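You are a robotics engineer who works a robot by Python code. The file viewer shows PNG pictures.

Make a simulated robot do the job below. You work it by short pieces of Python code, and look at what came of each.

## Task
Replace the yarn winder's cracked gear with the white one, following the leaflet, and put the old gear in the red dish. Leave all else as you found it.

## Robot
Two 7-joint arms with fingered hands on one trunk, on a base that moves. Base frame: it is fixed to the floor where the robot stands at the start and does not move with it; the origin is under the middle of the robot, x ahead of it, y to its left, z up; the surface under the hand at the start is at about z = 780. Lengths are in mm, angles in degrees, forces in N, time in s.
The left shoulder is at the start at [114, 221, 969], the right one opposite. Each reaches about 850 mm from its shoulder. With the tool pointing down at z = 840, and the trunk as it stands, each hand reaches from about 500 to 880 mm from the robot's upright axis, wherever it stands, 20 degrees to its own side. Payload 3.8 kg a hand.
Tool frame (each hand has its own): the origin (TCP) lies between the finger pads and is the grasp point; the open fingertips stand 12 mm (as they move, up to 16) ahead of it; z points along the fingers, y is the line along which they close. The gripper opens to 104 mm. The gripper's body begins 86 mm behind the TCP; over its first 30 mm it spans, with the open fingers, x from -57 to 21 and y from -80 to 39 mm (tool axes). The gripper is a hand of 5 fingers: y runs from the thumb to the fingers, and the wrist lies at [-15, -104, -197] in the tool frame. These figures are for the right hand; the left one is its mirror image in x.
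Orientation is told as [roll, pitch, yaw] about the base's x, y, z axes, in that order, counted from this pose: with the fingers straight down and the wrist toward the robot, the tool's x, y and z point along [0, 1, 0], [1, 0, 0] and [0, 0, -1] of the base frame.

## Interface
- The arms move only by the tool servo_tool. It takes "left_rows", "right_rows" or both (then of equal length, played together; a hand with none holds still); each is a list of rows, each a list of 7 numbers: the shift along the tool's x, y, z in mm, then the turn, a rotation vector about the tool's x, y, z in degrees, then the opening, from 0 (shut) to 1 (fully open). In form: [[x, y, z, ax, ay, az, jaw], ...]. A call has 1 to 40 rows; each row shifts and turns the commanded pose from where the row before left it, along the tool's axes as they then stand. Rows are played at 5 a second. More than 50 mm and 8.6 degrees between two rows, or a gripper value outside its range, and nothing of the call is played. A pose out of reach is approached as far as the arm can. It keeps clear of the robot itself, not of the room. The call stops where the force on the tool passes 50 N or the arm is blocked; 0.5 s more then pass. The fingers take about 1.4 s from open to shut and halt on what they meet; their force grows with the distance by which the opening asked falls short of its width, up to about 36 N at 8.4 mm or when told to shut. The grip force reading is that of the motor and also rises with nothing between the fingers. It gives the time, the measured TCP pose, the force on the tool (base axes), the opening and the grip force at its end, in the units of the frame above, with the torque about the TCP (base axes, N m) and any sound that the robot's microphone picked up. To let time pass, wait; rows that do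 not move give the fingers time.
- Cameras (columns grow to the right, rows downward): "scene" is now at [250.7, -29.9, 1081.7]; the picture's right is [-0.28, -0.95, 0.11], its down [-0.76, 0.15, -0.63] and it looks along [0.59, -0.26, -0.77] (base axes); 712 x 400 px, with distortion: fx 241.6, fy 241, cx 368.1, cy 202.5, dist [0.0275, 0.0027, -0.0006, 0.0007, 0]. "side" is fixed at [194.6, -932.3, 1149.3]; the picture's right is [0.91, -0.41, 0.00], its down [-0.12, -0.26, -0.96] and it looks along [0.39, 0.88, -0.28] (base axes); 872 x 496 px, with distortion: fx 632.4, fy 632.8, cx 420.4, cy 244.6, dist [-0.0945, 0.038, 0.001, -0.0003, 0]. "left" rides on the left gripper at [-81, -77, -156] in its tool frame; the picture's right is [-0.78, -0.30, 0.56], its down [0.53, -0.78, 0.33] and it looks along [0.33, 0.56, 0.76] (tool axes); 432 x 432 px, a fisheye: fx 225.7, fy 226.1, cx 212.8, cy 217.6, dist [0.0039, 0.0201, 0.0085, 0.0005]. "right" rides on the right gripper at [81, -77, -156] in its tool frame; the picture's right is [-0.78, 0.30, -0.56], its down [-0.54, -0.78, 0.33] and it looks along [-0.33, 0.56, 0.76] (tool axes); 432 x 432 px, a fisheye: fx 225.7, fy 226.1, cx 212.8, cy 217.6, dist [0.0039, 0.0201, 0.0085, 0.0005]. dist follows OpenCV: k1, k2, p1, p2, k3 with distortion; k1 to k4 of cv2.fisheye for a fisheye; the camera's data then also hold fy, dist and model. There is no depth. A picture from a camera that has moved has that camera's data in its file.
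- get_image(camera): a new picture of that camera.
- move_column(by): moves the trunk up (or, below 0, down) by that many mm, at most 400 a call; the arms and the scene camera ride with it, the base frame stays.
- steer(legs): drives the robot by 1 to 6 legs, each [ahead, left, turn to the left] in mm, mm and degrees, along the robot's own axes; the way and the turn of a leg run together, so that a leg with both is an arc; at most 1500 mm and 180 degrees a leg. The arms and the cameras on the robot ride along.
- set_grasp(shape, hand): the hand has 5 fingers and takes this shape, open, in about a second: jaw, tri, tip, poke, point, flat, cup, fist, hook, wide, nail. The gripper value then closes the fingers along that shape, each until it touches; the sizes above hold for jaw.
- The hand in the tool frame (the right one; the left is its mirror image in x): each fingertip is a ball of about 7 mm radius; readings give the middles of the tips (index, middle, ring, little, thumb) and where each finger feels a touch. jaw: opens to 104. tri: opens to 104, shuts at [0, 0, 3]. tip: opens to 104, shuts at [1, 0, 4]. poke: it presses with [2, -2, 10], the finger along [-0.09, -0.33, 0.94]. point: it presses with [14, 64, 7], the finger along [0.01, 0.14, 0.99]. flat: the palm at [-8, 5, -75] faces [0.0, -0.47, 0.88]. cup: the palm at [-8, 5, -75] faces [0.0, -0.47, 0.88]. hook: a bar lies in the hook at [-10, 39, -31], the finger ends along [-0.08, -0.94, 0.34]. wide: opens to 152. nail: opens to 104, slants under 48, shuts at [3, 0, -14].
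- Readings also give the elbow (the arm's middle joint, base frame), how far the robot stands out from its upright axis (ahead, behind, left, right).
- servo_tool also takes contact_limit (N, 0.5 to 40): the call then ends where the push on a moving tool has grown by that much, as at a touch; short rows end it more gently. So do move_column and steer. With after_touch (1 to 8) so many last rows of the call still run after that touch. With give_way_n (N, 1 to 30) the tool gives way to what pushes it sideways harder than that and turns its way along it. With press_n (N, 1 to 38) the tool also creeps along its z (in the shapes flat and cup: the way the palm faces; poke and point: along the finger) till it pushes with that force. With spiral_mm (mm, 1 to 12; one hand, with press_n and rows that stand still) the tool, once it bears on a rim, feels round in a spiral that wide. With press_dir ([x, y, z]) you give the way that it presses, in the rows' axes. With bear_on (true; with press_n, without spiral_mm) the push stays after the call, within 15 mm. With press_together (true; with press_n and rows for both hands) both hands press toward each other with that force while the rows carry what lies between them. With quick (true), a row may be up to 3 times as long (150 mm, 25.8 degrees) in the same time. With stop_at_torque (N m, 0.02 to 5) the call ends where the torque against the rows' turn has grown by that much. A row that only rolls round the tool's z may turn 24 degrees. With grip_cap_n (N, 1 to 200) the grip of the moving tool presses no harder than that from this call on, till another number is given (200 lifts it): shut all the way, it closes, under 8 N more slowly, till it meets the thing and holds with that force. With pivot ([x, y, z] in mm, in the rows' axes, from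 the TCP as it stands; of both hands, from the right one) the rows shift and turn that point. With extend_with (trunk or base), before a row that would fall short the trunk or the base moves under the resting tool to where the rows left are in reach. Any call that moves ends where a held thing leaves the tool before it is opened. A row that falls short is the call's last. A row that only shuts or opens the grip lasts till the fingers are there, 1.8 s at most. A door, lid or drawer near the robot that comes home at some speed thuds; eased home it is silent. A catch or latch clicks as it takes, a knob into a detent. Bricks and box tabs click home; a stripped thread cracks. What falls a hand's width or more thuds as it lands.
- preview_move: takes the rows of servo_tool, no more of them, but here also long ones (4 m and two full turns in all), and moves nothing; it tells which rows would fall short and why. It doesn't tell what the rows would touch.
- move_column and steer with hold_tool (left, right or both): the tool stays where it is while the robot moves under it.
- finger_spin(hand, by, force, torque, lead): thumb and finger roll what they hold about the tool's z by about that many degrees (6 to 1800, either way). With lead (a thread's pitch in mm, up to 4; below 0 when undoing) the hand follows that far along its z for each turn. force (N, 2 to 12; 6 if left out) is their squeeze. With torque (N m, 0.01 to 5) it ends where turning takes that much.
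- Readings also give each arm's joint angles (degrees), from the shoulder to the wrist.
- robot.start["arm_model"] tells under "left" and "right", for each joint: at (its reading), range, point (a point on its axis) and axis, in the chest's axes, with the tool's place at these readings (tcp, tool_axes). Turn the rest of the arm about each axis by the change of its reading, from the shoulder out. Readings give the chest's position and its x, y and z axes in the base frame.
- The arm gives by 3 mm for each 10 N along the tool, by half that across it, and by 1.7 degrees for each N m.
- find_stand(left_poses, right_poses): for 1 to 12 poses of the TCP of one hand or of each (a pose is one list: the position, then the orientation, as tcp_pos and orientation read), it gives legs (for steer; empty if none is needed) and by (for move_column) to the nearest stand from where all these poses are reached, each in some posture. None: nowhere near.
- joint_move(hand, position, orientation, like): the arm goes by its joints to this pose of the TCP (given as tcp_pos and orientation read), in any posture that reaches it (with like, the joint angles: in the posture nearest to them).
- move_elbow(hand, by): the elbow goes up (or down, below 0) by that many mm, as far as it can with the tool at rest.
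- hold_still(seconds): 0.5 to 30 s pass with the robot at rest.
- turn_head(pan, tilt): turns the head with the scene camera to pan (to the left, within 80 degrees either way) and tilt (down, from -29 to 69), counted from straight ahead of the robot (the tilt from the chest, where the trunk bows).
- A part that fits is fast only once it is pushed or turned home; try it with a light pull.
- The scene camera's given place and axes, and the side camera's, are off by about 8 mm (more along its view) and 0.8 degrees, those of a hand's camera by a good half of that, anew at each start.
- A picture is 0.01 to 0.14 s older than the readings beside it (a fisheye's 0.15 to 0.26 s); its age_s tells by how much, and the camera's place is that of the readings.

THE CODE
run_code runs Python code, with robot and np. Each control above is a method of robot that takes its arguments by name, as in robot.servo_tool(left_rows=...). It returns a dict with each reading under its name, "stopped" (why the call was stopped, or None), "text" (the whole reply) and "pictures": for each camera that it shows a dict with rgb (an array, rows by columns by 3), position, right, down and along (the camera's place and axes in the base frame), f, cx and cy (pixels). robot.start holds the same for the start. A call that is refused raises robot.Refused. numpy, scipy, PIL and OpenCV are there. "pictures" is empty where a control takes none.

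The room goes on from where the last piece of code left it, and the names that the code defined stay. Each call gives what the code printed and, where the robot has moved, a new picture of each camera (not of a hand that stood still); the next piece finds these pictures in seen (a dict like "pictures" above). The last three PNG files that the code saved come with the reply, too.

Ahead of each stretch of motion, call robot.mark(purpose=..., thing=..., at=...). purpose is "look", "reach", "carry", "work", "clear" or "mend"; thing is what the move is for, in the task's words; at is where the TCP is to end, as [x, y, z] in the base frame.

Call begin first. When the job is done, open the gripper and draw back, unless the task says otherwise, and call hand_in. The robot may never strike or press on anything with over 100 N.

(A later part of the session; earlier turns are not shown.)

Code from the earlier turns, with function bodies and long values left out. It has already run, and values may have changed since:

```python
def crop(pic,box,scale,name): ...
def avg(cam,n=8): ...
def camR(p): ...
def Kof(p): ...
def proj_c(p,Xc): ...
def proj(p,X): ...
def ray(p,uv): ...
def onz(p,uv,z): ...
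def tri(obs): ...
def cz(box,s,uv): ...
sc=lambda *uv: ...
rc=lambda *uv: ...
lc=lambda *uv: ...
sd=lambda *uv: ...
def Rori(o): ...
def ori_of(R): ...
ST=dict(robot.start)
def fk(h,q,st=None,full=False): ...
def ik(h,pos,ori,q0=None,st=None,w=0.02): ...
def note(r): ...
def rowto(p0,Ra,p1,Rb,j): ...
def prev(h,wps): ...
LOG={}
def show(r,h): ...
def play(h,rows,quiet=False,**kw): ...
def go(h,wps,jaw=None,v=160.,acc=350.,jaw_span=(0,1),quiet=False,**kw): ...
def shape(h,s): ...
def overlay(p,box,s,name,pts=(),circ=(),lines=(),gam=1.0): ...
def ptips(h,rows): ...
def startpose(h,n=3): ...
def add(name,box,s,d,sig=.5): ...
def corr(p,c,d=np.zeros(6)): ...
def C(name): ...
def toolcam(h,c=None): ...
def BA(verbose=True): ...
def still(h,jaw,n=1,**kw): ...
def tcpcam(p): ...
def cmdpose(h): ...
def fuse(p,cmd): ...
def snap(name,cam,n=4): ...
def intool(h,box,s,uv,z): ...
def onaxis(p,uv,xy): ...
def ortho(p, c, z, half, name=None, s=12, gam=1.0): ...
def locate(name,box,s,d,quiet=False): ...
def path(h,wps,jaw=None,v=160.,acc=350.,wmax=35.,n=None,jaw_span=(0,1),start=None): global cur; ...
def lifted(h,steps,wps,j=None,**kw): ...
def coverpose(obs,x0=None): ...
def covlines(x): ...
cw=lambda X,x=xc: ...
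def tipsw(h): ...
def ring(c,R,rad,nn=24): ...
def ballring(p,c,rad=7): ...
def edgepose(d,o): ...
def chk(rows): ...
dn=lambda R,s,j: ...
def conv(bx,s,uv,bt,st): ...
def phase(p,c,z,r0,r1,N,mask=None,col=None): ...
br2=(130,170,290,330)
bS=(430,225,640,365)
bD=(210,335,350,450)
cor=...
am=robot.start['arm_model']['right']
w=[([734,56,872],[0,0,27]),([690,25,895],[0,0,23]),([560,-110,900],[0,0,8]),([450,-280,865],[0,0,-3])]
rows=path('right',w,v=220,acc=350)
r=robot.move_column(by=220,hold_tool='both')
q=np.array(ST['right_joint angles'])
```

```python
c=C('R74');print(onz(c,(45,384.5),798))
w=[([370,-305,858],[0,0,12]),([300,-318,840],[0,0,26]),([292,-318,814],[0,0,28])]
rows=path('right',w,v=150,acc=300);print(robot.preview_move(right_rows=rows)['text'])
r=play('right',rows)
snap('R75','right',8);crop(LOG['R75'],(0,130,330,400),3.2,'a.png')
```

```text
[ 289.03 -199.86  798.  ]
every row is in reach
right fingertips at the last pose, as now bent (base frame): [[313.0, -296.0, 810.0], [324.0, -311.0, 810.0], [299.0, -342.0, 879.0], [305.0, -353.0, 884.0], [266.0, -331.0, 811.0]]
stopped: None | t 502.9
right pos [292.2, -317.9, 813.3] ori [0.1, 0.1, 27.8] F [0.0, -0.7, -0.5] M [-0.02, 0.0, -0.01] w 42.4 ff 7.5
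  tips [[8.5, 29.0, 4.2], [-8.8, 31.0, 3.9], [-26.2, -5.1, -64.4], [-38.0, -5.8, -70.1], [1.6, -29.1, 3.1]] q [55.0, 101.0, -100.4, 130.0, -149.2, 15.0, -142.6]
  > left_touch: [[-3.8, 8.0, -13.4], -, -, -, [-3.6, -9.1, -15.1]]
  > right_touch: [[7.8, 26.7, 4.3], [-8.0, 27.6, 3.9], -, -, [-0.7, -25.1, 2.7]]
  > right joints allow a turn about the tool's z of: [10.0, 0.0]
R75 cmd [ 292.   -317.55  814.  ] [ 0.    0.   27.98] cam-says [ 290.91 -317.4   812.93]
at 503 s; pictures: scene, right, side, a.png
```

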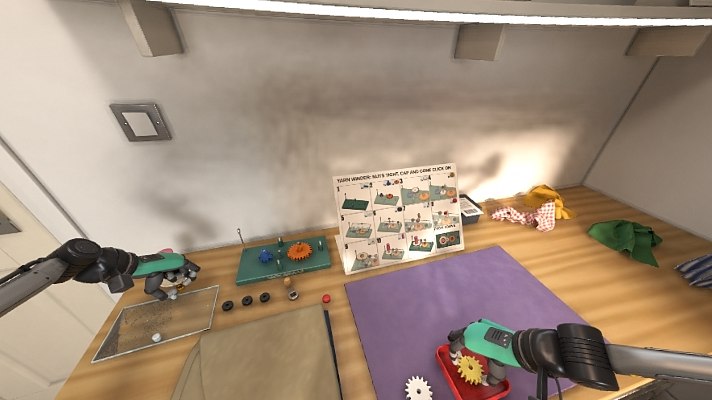

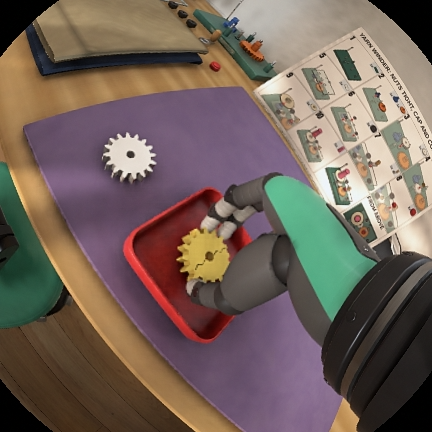

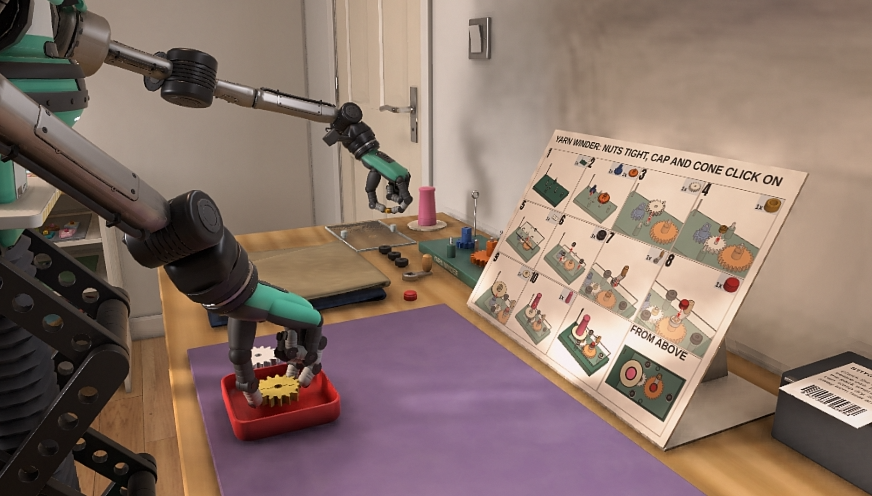

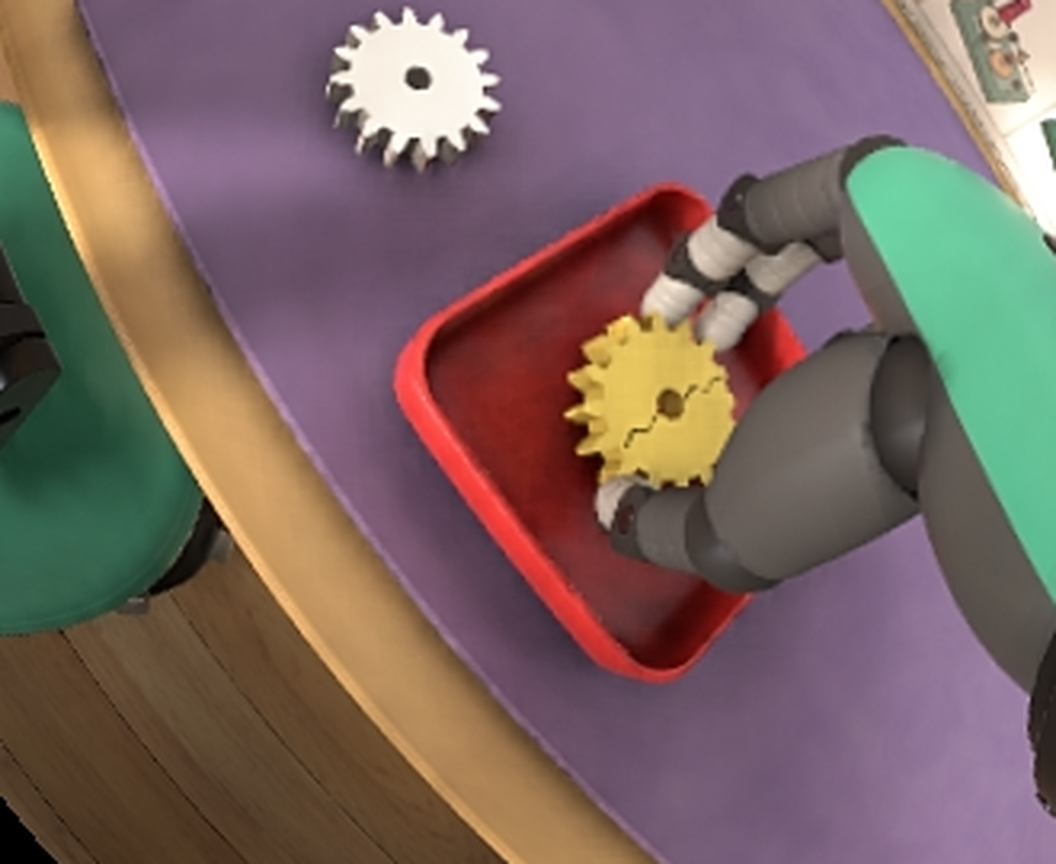

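```python
r=play('right',[[0,0,4,0,0,0,.36]]*2+[[0,0,1.3,0,0,0,.36]]*8,contact_limit=2.5)
if r['stopped']:
    robot.mark(purpose='clear',thing='cracked gear',at=[292,-318,845])
    r=still('right',0.55)
snap('R76','right',8);c=C('R76');crop(c,(0,110,330,400),3.2,'a.png')
ortho(c,(290,-199),798,42,'b.png',s=12);
```

```text
stopped: stopped in row 7 (right hand): the force on the tool changed by as much as was asked; the commanded pose now lies on the row's line, as far along as the tool got | t 504.7
right pos [292.4, -317.4, 803.9] ori [0.1, 0.1, 27.8] F [-0.4, -0.4, 0.8] M [-0.06, 0.01, -0.02] w 42.5 ff 8.4
  tips [[9.0, 27.9, 4.3], [-8.8, 31.0, 3.9], [-26.2, -5.1, -64.4], [-38.0, -5.8, -70.1], [1.6, -29.1, 3.1]] q [56.2, 99.3, -102.7, 128.3, -153.2, 14.6, -139.1]
  > left_touch: [[-4.7, 8.0, -13.1], -, -, -, [-2.9, -8.7, -15.4]]
  > right_touch: [[8.8, 25.8, 3.6], [-8.1, 27.0, 4.5], -, -, [-0.5, -25.7, 4.3]]
  > right joints allow a turn about the tool's z of: [0.0, 0.0]
  > stopped in row 7 (right hand): the force on the tool changed by as much as was asked; the commanded pose now lies on the row's line, as far along as the tool got
stopped: None | t 506.2
right pos [292.0, -318.7, 804.7] ori [0.1, 0.1, 27.8] F [-0.4, -0.6, -0.2] M [-0.02, 0.02, -0.03] w 61.7 ff 0.0
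  tips [[9.7, 36.3, 3.9], [-8.8, 40.1, 4.1], [-24.5, -5.4, -58.1], [-35.5, -7.5, -63.6], [0.1, -36.9, 3.6]] q [56.1, 99.4, -102.7, 128.3, -153.2, 14.4, -139.1]
  > left_mean force: [0.2, 0.16, -0.17]
  > left_touch: [[-4.2, 8.0, -13.0], -, -, -, [-1.4, -9.1, -15.0]]
  > right_mean force: [-0.61, 0.05, 0.94]
  > right_touch: [-, [-11.6, 58.5, -8.4], -, -, -]
  > right joints allow a turn about the tool's z of: [0.0, 0.0]
R76 cmd [ 292.05 -317.65  803.  ] [ 0.    0.   27.99] cam-says [ 290.94 -318.02  803.34]
at 506 s; pictures: scene, right, side, a.png, b.png
```

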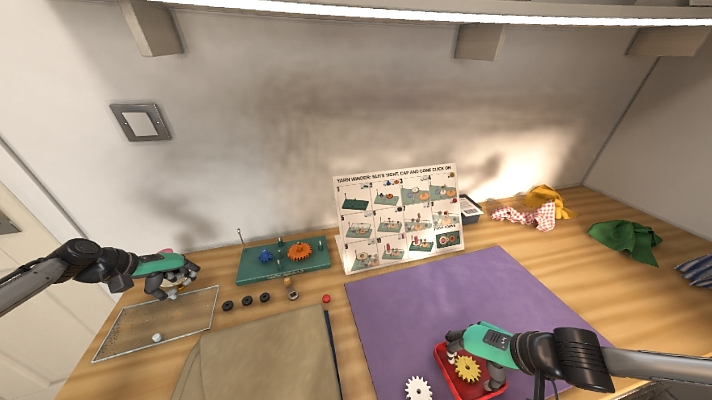

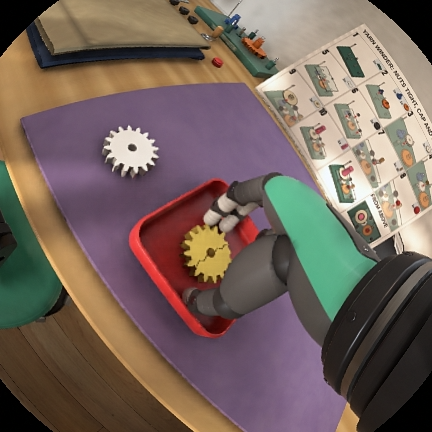

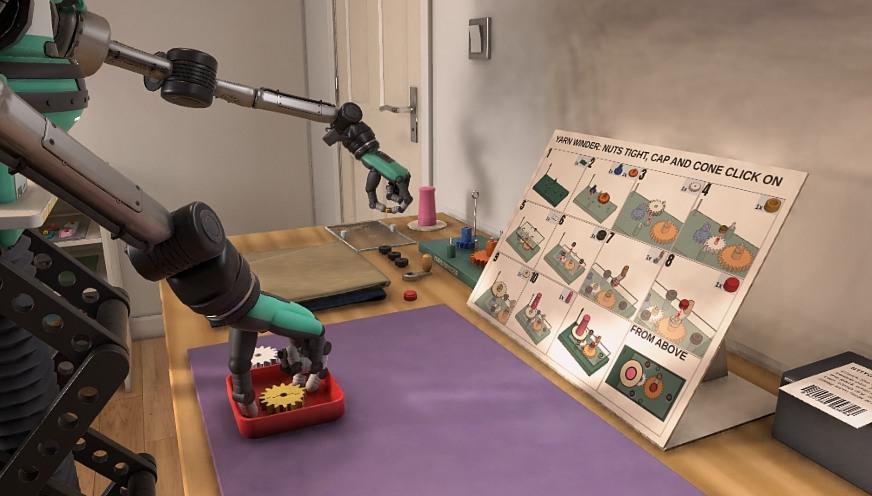

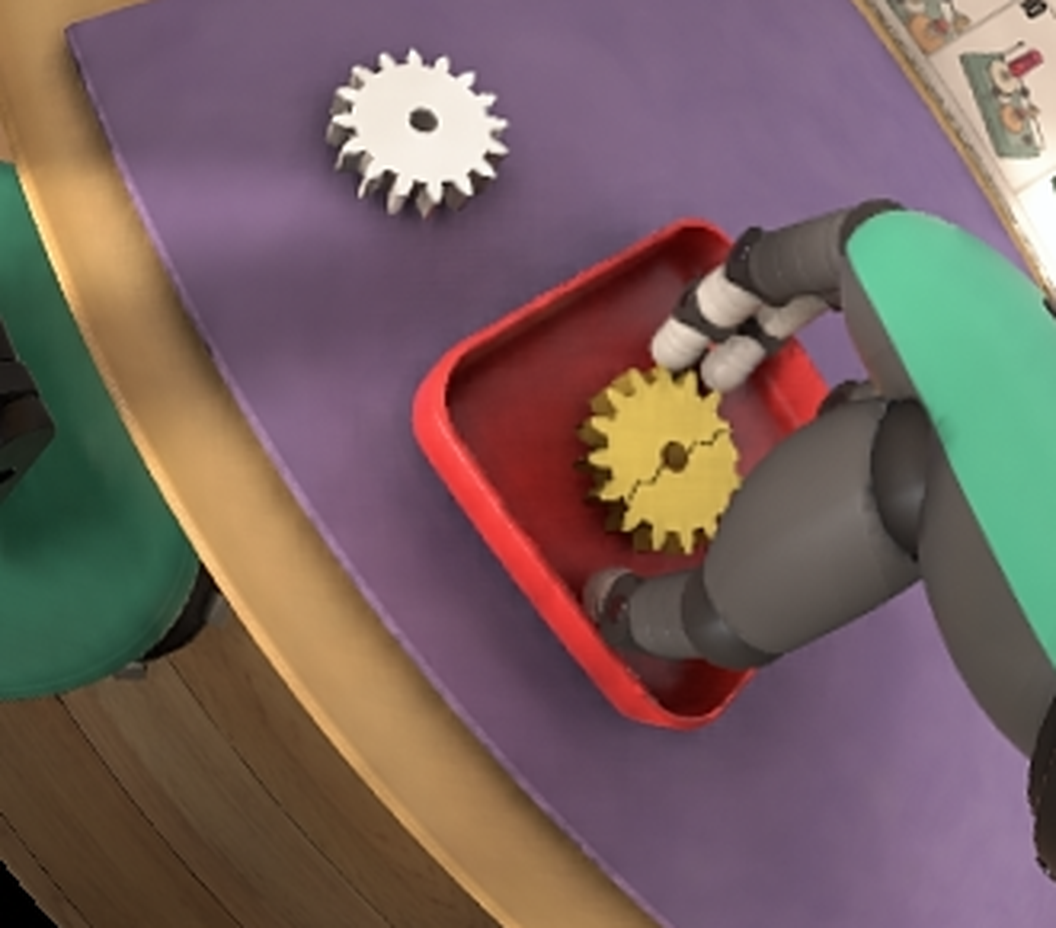

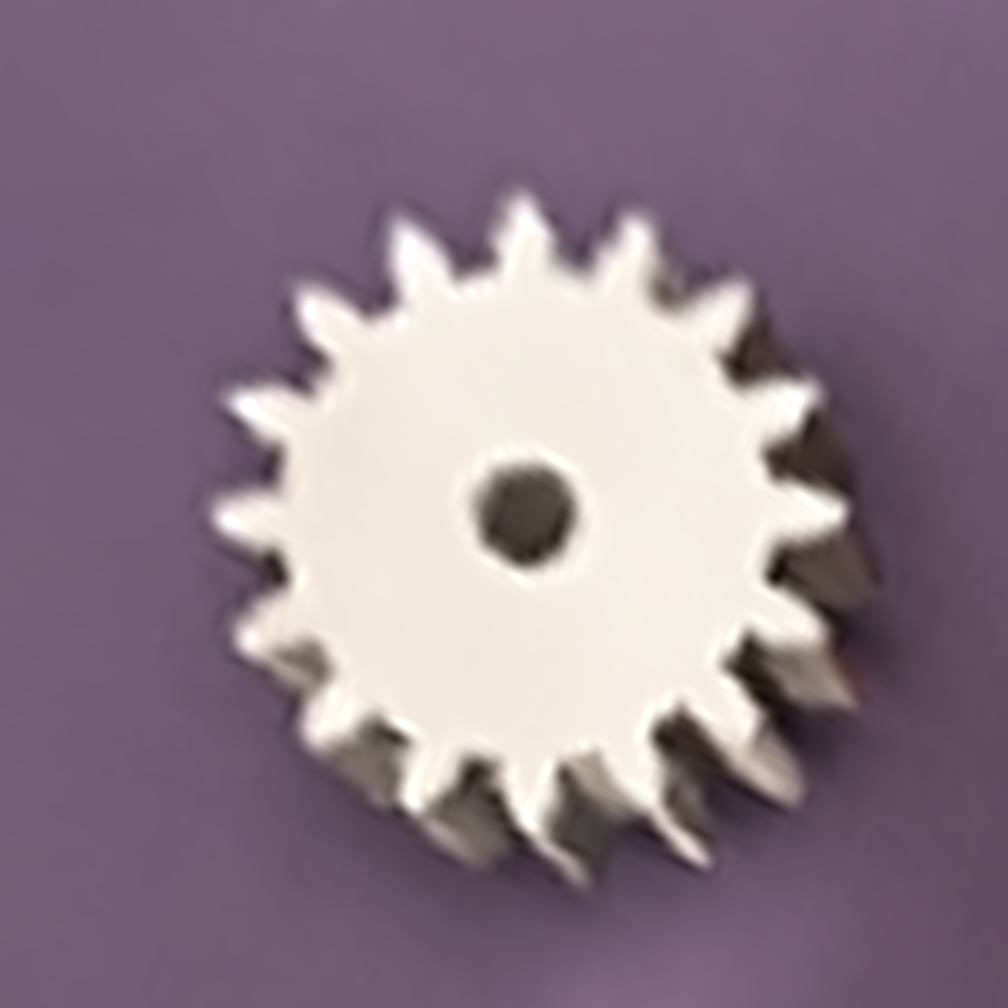

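```python
robot.mark(purpose='reach',thing='white gear',at=[289,-201,800])
oW=[0,0,35]
rows=lifted('right',[5,10,12],[([292,-305,848],[0,0,29]),([290,-235,846],[0,0,34]),([289.2,-200.8,826],oW)],jaw=0.62,v=130,acc=300)
print(robot.preview_move(right_rows=rows)['text'])
print(prev('right',[([292,-305,848],[0,0,29]),([290,-235,846],[0,0,34]),([289.2,-200.8,826],oW),([289.2,-200.8,798],oW)]))
```

```text
every row is in reach
right fingertips at the last pose, as now bent (base frame): [[314.0, -173.0, 822.0], [327.0, -185.0, 822.0], [299.0, -225.0, 884.0], [303.0, -235.0, 890.0], [259.0, -222.0, 823.0]]
every row is in reach
right fingertips at the last pose, as now bent (base frame): [[314.0, -173.0, 794.0], [327.0, -185.0, 794.0], [299.0, -225.0, 856.0], [303.0, -235.0, 862.0], [259.0, -222.0, 795.0]]
at 506 s; pictures: scene, side
```

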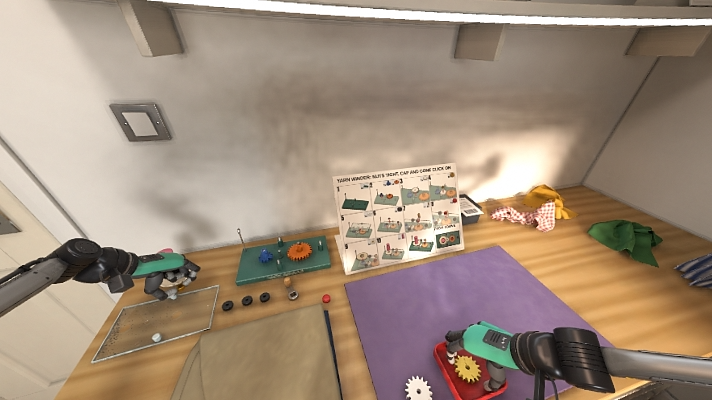

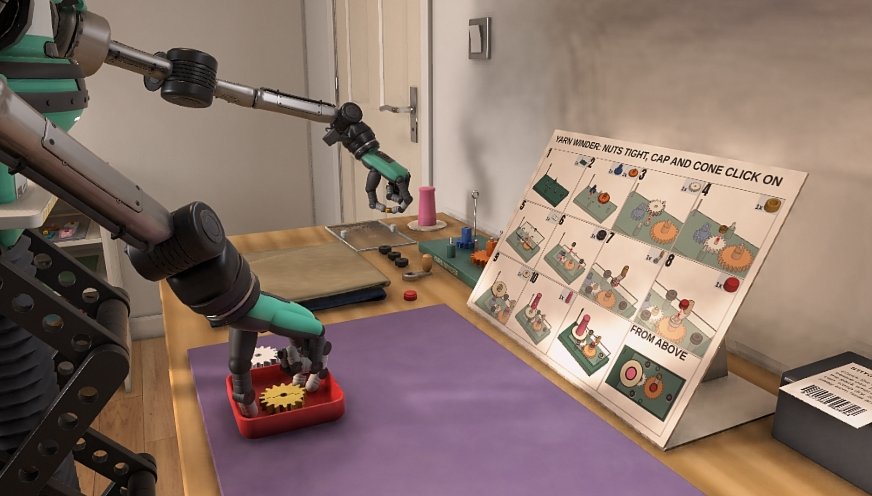

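```python
r=play('right',rows)
snap('R77','right',8);c=C('R77');overlay(c,br2,6.5,'a.png',gam=1)
ortho(c,(289.2,-200.8),798,42,'b.png',s=12)
print(phase(c,(289.2,-200.8),798,22.5,25,[16]))
```

```text
stopped: None | t 508.8
right pos [288.8, -200.5, 826.2] ori [0.1, 0.2, 34.8] F [-0.1, -0.2, -0.2] M [0.03, -0.02, 0.02] w 65.1 ff 0.0
  tips [[8.9, 39.3, 4.2], [-9.0, 38.6, 4.3], [-25.2, -7.0, -55.6], [-36.9, -8.8, -61.7], [-0.5, -39.8, 2.8]] q [51.5, 87.3, -95.0, 138.9, -160.7, 32.8, -131.4]
  > left_touch: [[-3.0, 7.5, -12.5], -, -, -, [-2.0, -8.6, -14.1]]
  > right joints allow a turn about the tool's z of: [0.0, -10.0]
R77 cmd [ 289.1  -200.85  826.  ] [ 0.    0.   35.01] cam-says [ 288.28 -201.53  826.09]
{16: (np.float64(3.7), np.float64(5.26))}
at 509 s; pictures: scene, right, side, a.png, b.png
```

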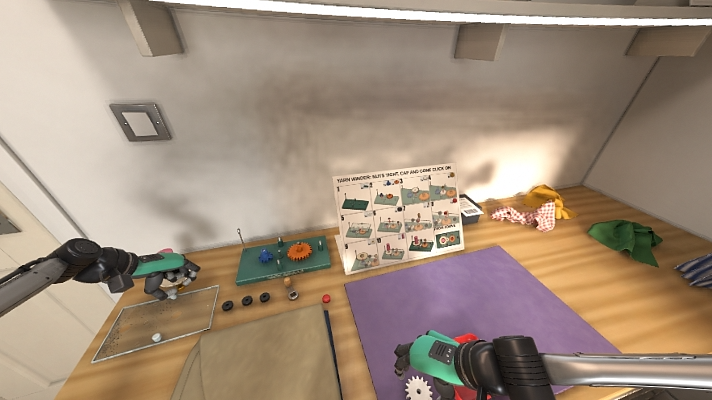

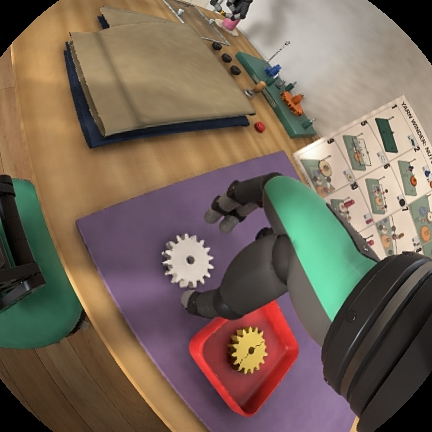

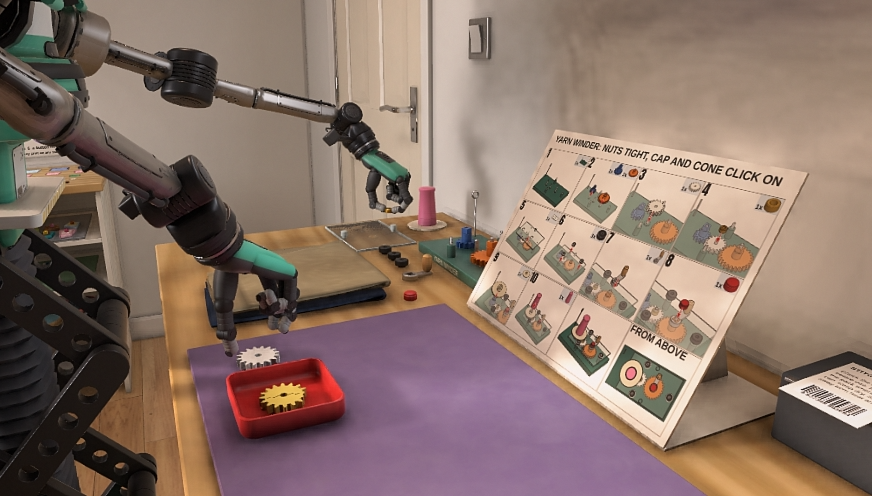

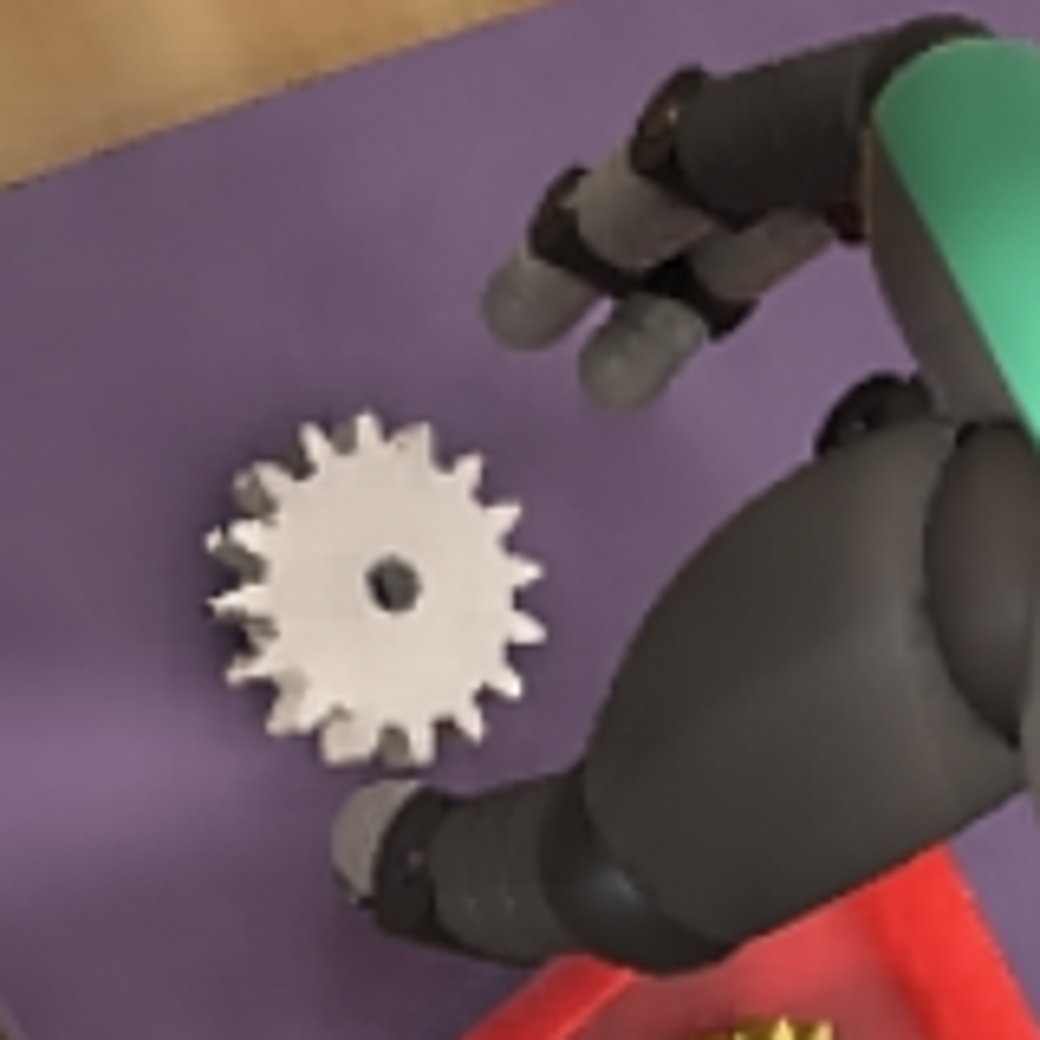

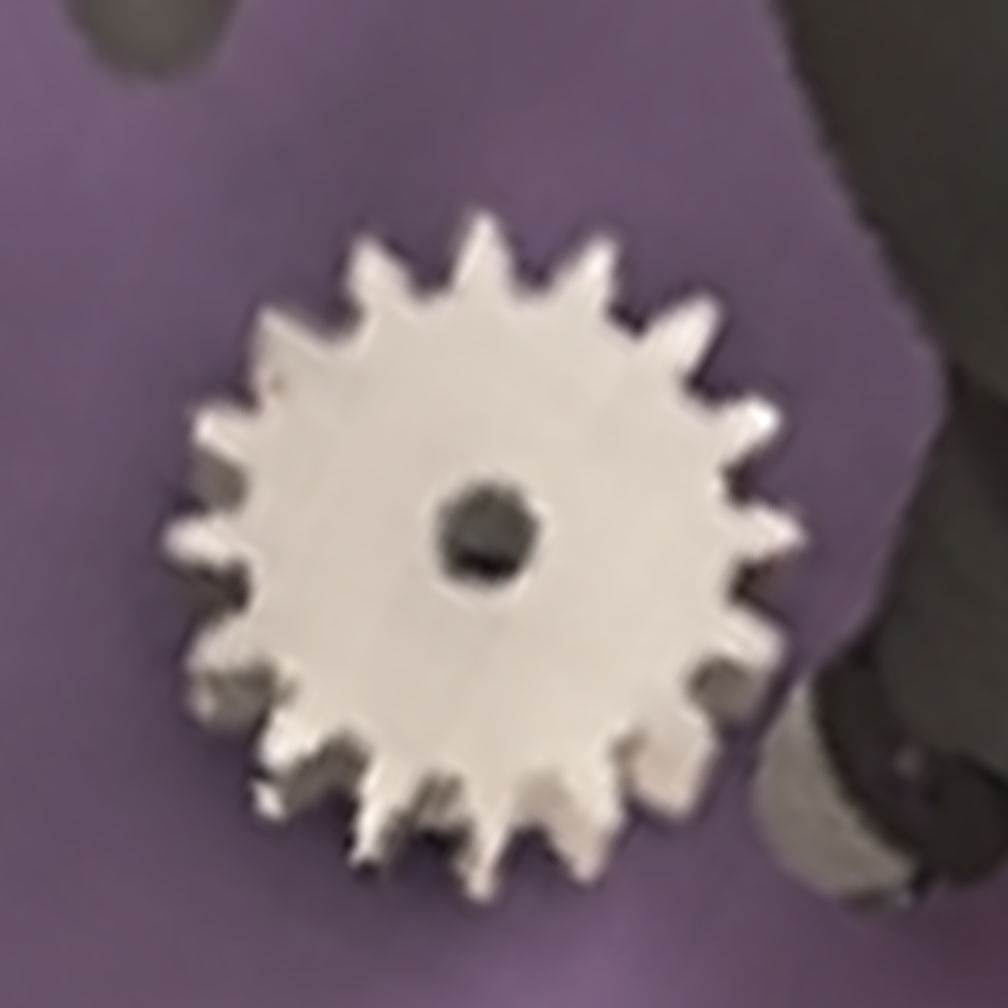

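```python
ref=intool('right',br2,6.5,(517,560),1.6);now=intool('right',br2,6.5,(393,584),28.5);print(ref,now)
d=now-ref;p,R=cmdpose('right');tgt=p+R@np.array([d[0],d[1],0]);tgt[2]=799.3;print(tgt)
r=go('right',[(tgt,oW)],jaw=0.58,v=24,contact_limit=3)
snap('R78','right',6);overlay(C('R78'),br2,6.5,'a.png')
```

```text
[-1.8  -0.22  1.6 ] [ 2.52 -0.64 28.5 ]
[ 286.28 -197.54  799.3 ]
stopped: None | t 510.5
right pos [287.1, -199.5, 800.9] ori [0.0, 0.2, 35.3] F [0.0, 0.1, -0.5] M [0.0, -0.02, -0.04] w 60.9 ff 0.1
  tips [[7.5, 37.3, 3.7], [-8.9, 37.5, 4.3], [-25.6, -7.5, -54.6], [-36.0, -7.0, -61.7], [-0.8, -37.6, 3.0]] q [7.2, 82.2, -53.9, 134.9, -163.2, 32.5, -135.5]
  > left_touch: [[-3.2, 7.6, -14.4], -, -, -, [-2.1, -9.2, -14.7]]
  > right joints allow a turn about the tool's z of: [0.0, -10.0]
R78 cmd [ 286.1 -197.6  800. ] [ 0.    0.   35.03] cam-says [ 284.48 -198.51  799.6 ]
at 511 s; pictures: scene, right, side, a.png
```

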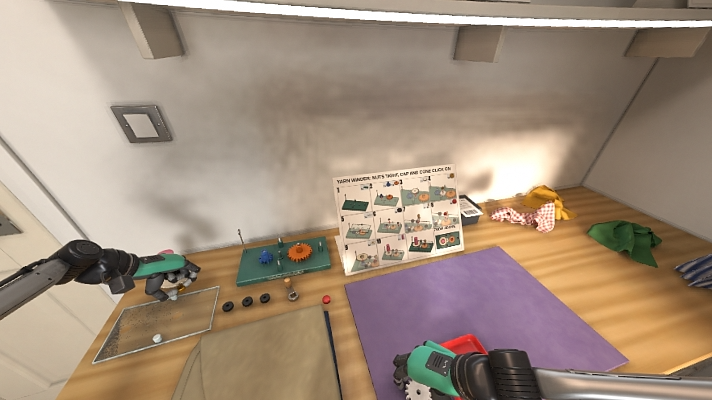

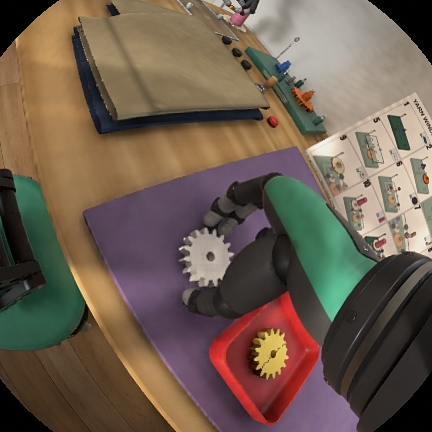

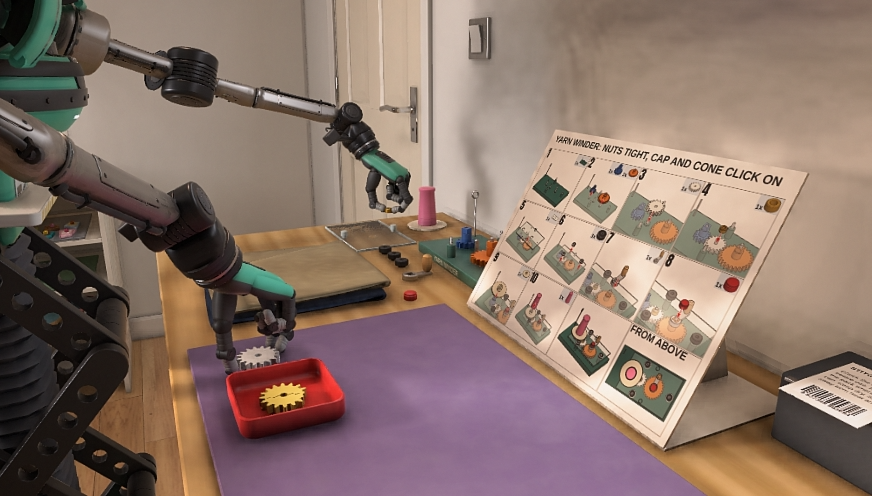

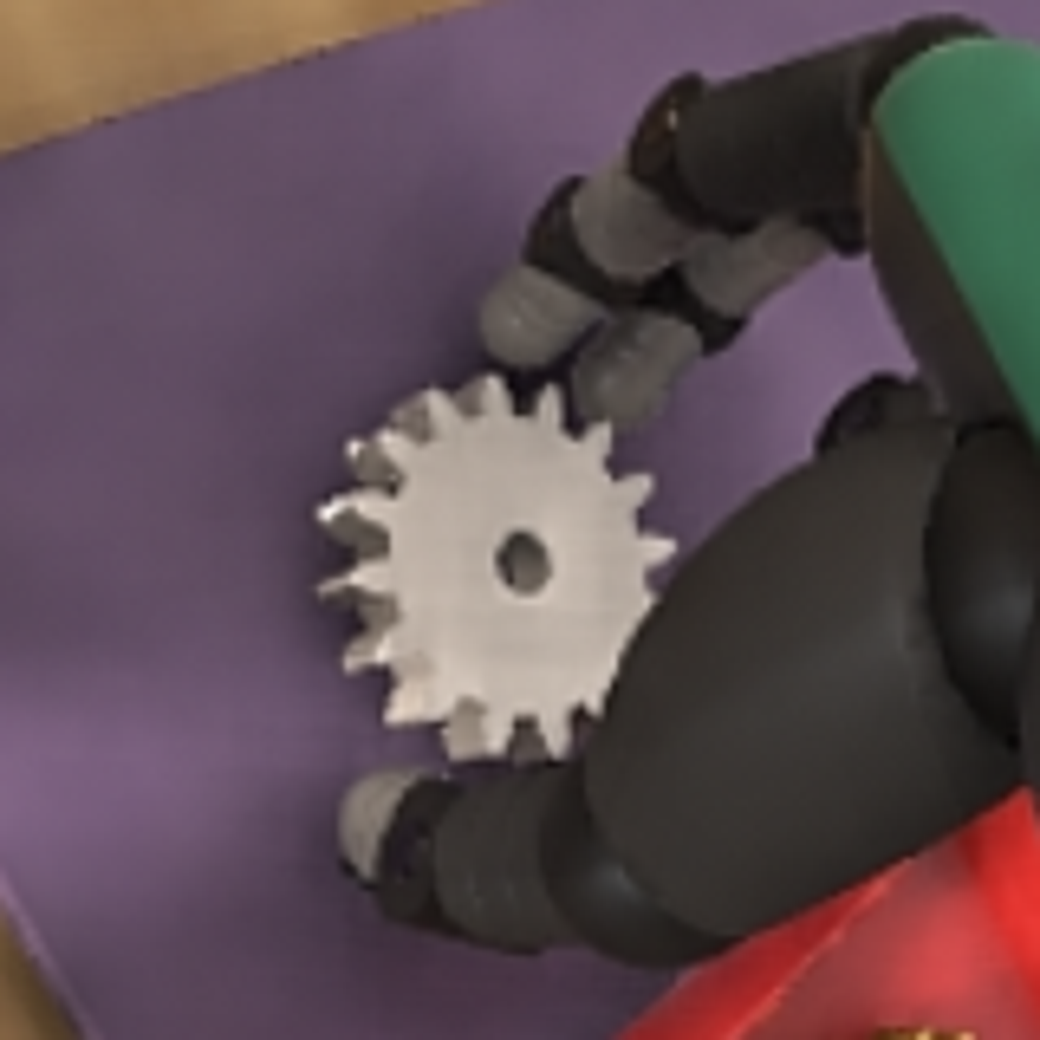

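```python
r=play('right',[[0,0,0,0,0,0,.52],[0,0,0,0,0,0,.36],[0,0,0,0,0,0,.36]],grip_cap_n=8)
snap('R79','right',8);overlay(C('R79'),br2,6.5,'a.png')
w=[([300,-203,835],[0,0,34]),([380,-240,862],[0,0,22]),([480,-250,875],[0,0,12])]
print(robot.preview_move(right_rows=lifted('right',[3,6],w,v=180,acc=350))['text'])
```

```text
stopped: None | t 512.0
right pos [286.8, -199.2, 800.6] ori [0.0, 0.2, 35.3] F [0.2, -0.4, 0.7] M [0.0, 0.03, 0.01] w 45.6 ff 7.7
  tips [[9.0, 28.7, 4.2], [-9.4, 29.7, 2.8], [-25.4, -7.7, -57.8], [-36.3, -8.0, -64.4], [-0.2, -29.8, 3.3]] q [7.3, 82.2, -54.0, 134.9, -163.4, 32.6, -135.3]
  > left_mean force: [-0.12, -0.11, -0.05]
  > left_touch: [[-2.7, 8.0, -12.9], -, -, -, [-1.6, -8.0, -15.5]]
  > right_mean force: [0.3, -0.01, -0.07]
  > right_touch: [[9.0, 24.0, 4.1], [-10.2, 25.8, 3.6], -, -, [0.7, -26.1, 4.5]]
  > right joints allow a turn about the tool's z of: [0.0, -10.0]
R79 cmd [ 286.25 -197.65  800.  ] [ 0.    0.   35.04] cam-says [ 284.13 -198.18  799.38]
every row is in reach
right fingertips at the last pose, as now bent (base frame): [[506.0, -235.0, 871.0], [511.0, -253.0, 872.0], [478.0, -276.0, 933.0], [480.0, -287.0, 940.0], [451.0, -256.0, 872.0]]
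at 512 s; pictures: scene, right, side, a.png
```

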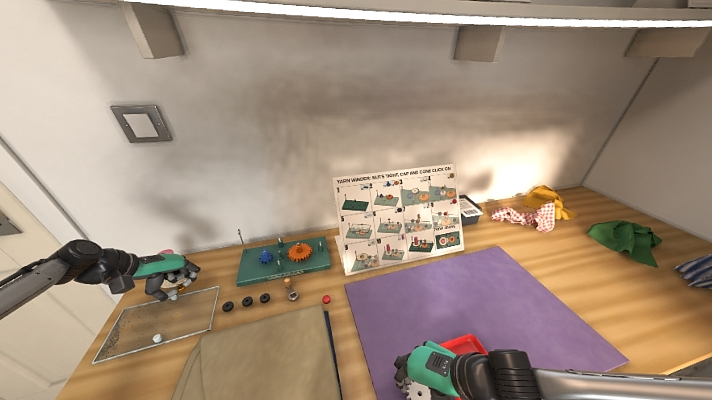

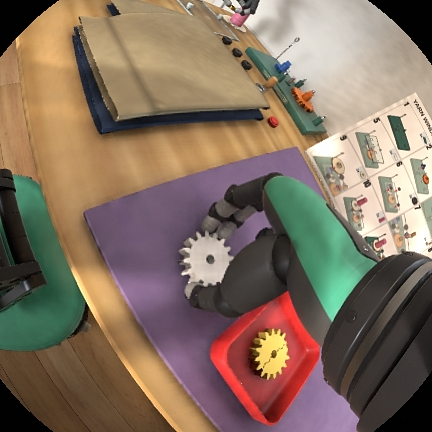

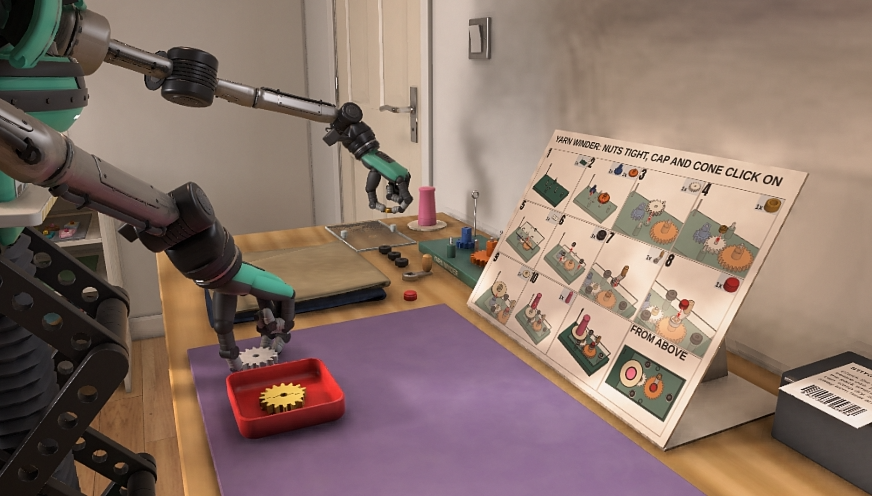

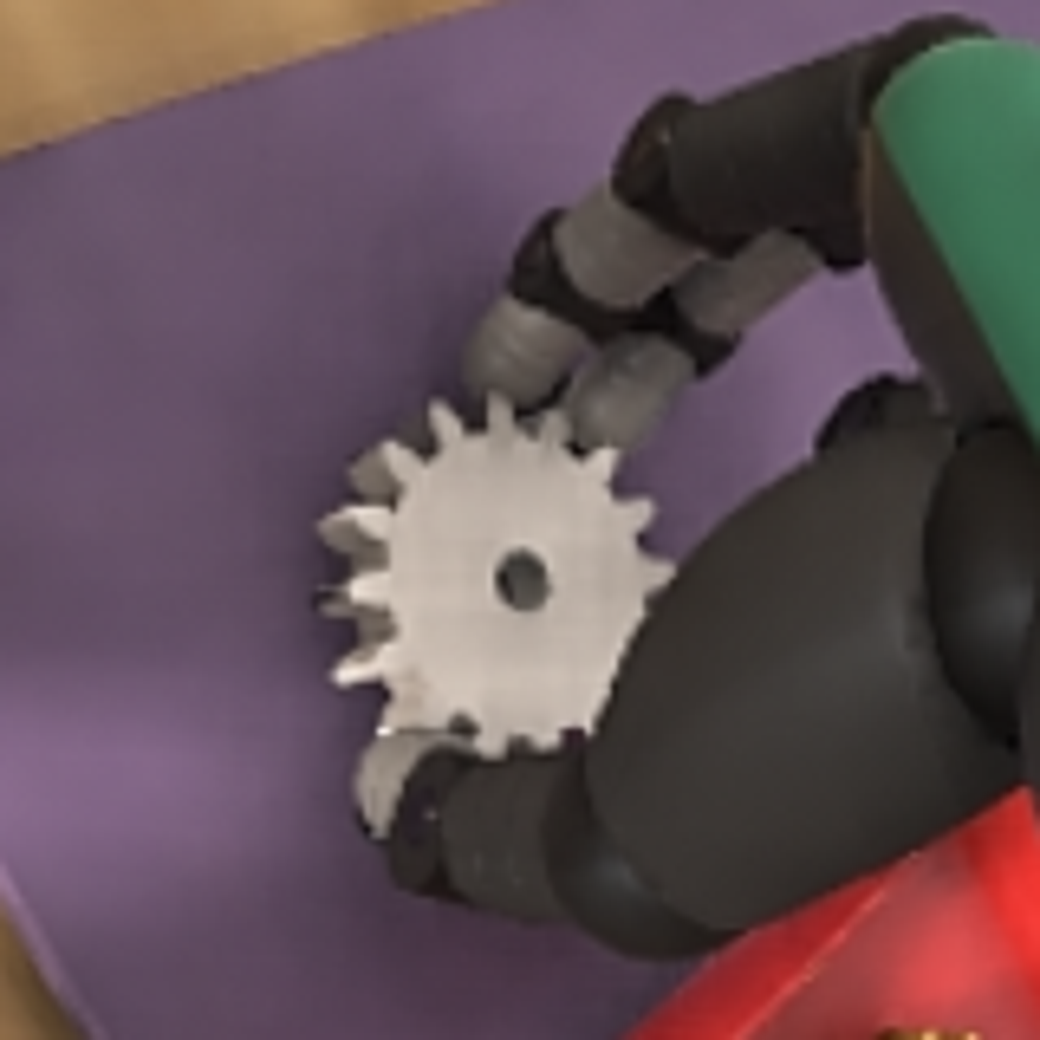

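```python
robot.mark(purpose='carry',thing='white gear',at=[736,57,814])
w=[([298,-199,835],[0,0,34]),([400,-185,868],[0,0,24]),([545,-120,895],[0,0,12])]
rows=lifted('right',[3,6],w,v=200,acc=350);t=robot.preview_move(right_rows=rows)['text'];print(t)
if t.startswith('every'):
    r=play('right',rows)
    print(ST['trunk travel left (down, up)'])
    by=ST['trunk travel left (down, up)'][0]+79
    r=robot.move_column(by=float(by),hold_tool='both');note(r);show(r,['left','right'])
    print({k:v for k,v in ST.items() if 'trunk' in k or 'chest' in k})
    snap('R80','right',8);snap('L80','left',8);snap('S80','scene',6)
    overlay(C('R80'),br2,6.5,'a.png');crop(LOG['L80'],(170,180,300,310),8,'b.png')
    print(prev('right',[([650,-10,905],[0,0,20]),([736,57,870],[0,0,26]),([736,57,813],[0,0,26])]))
```

```text
every row is in reach
right fingertips at the last pose, as now bent (base frame): [[571.0, -105.0, 891.0], [576.0, -123.0, 892.0], [543.0, -146.0, 953.0], [544.0, -157.0, 960.0], [515.0, -126.0, 892.0]]
stopped: None | t 515.1
right pos [545.2, -120.1, 893.8] ori [0.1, 0.0, 11.8] F [0.3, 0.9, -0.3] M [-0.01, 0.0, -0.03] w 43.9 ff 7.7
  tips [[8.1, 27.7, 3.5], [-8.0, 29.5, 3.2], [-25.3, -4.6, -65.6], [-37.3, -5.0, -69.6], [-0.2, -29.8, 3.3]] q [44.3, 36.5, -49.7, 101.0, -148.1, 70.5, -143.3]
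  > left_touch: [[-3.3, 7.9, -14.2], -, -, -, [-2.4, -8.9, -15.1]]
  > right_touch: [[7.1, 23.5, 4.6], [-10.6, 25.6, 3.0], -, -, [0.6, -26.5, 3.8]]
  > right joints allow a turn about the tool's z of: [140.0, -20.0]
[-297.0, 159.0]
stopped: None | t 519.0
left pos [653.7, 290.6, 833.4] ori [0.0, -0.2, -45.0] F [-0.1, -0.5, -1.1] M [0.03, 0.0, 0.02] w 13.2 ff 4.9
  tips [[-2.7, 12.9, -14.0], [9.3, -2.4, -56.9], [24.4, -5.3, -63.4], [37.4, -5.9, -69.2], [-2.1, -15.4, -14.4]] q [101.2, 59.6, -67.5, 81.8, 98.4, -69.4, -25.5]
right pos [542.9, -121.4, 897.7] ori [-0.1, -0.4, 11.8] F [-0.4, -0.8, -0.5] M [-0.01, 0.01, -0.01] w 41.8 ff 8.3
  tips [[9.1, 28.1, 4.5], [-8.9, 28.0, 3.9], [-25.3, -4.6, -65.6], [-37.3, -5.0, -69.6], [-0.2, -29.8, 3.3]] q [79.6, 34.1, -33.0, 120.7, -130.2, 109.4, -139.7]
  > left_touch: [[-2.6, 8.3, -13.8], -, -, -, [-2.2, -9.0, -15.0]]
  > right_touch: [[7.3, 22.4, 3.8], [-10.7, 25.6, 4.2], -, -, [1.8, -26.2, 4.3]]
  > the right forearm leant on something, up to 45 N
  > hardest press of base, trunk or arm so far: 45 N
{'trunk travel left (down, up)': [-79.0, 377.0], 'chest position': [70.4, 0.2, 990.3], 'chest axes': [[0.9346, -0.0009, -0.3558], [0.0007, 1.0, -0.0007], [0.3558, 0.0004, 0.9346]], 'hardest press of base, trunk or arm so far': '45 N'}
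R80 cmd [ 544.55 -119.45  894.  ] [ 0.    0.   11.99] cam-says [ 541.84 -121.42  896.89]
L80 cmd [655.75 290.1  830.95] [ -0.12   0.11 -44.98] cam-says [653.17 290.72 832.87]
every row is in reach
right fingertips at the last pose, as now bent (base frame): [[757.0, 77.0, 809.0], [766.0, 62.0, 809.0], [743.0, 32.0, 879.0], [748.0, 21.0, 883.0], [709.0, 44.0, 810.0]]
at 519 s; hardest press of base, trunk or arm so far: 45 N; pictures: scene, right, side, a.png, b.png
```

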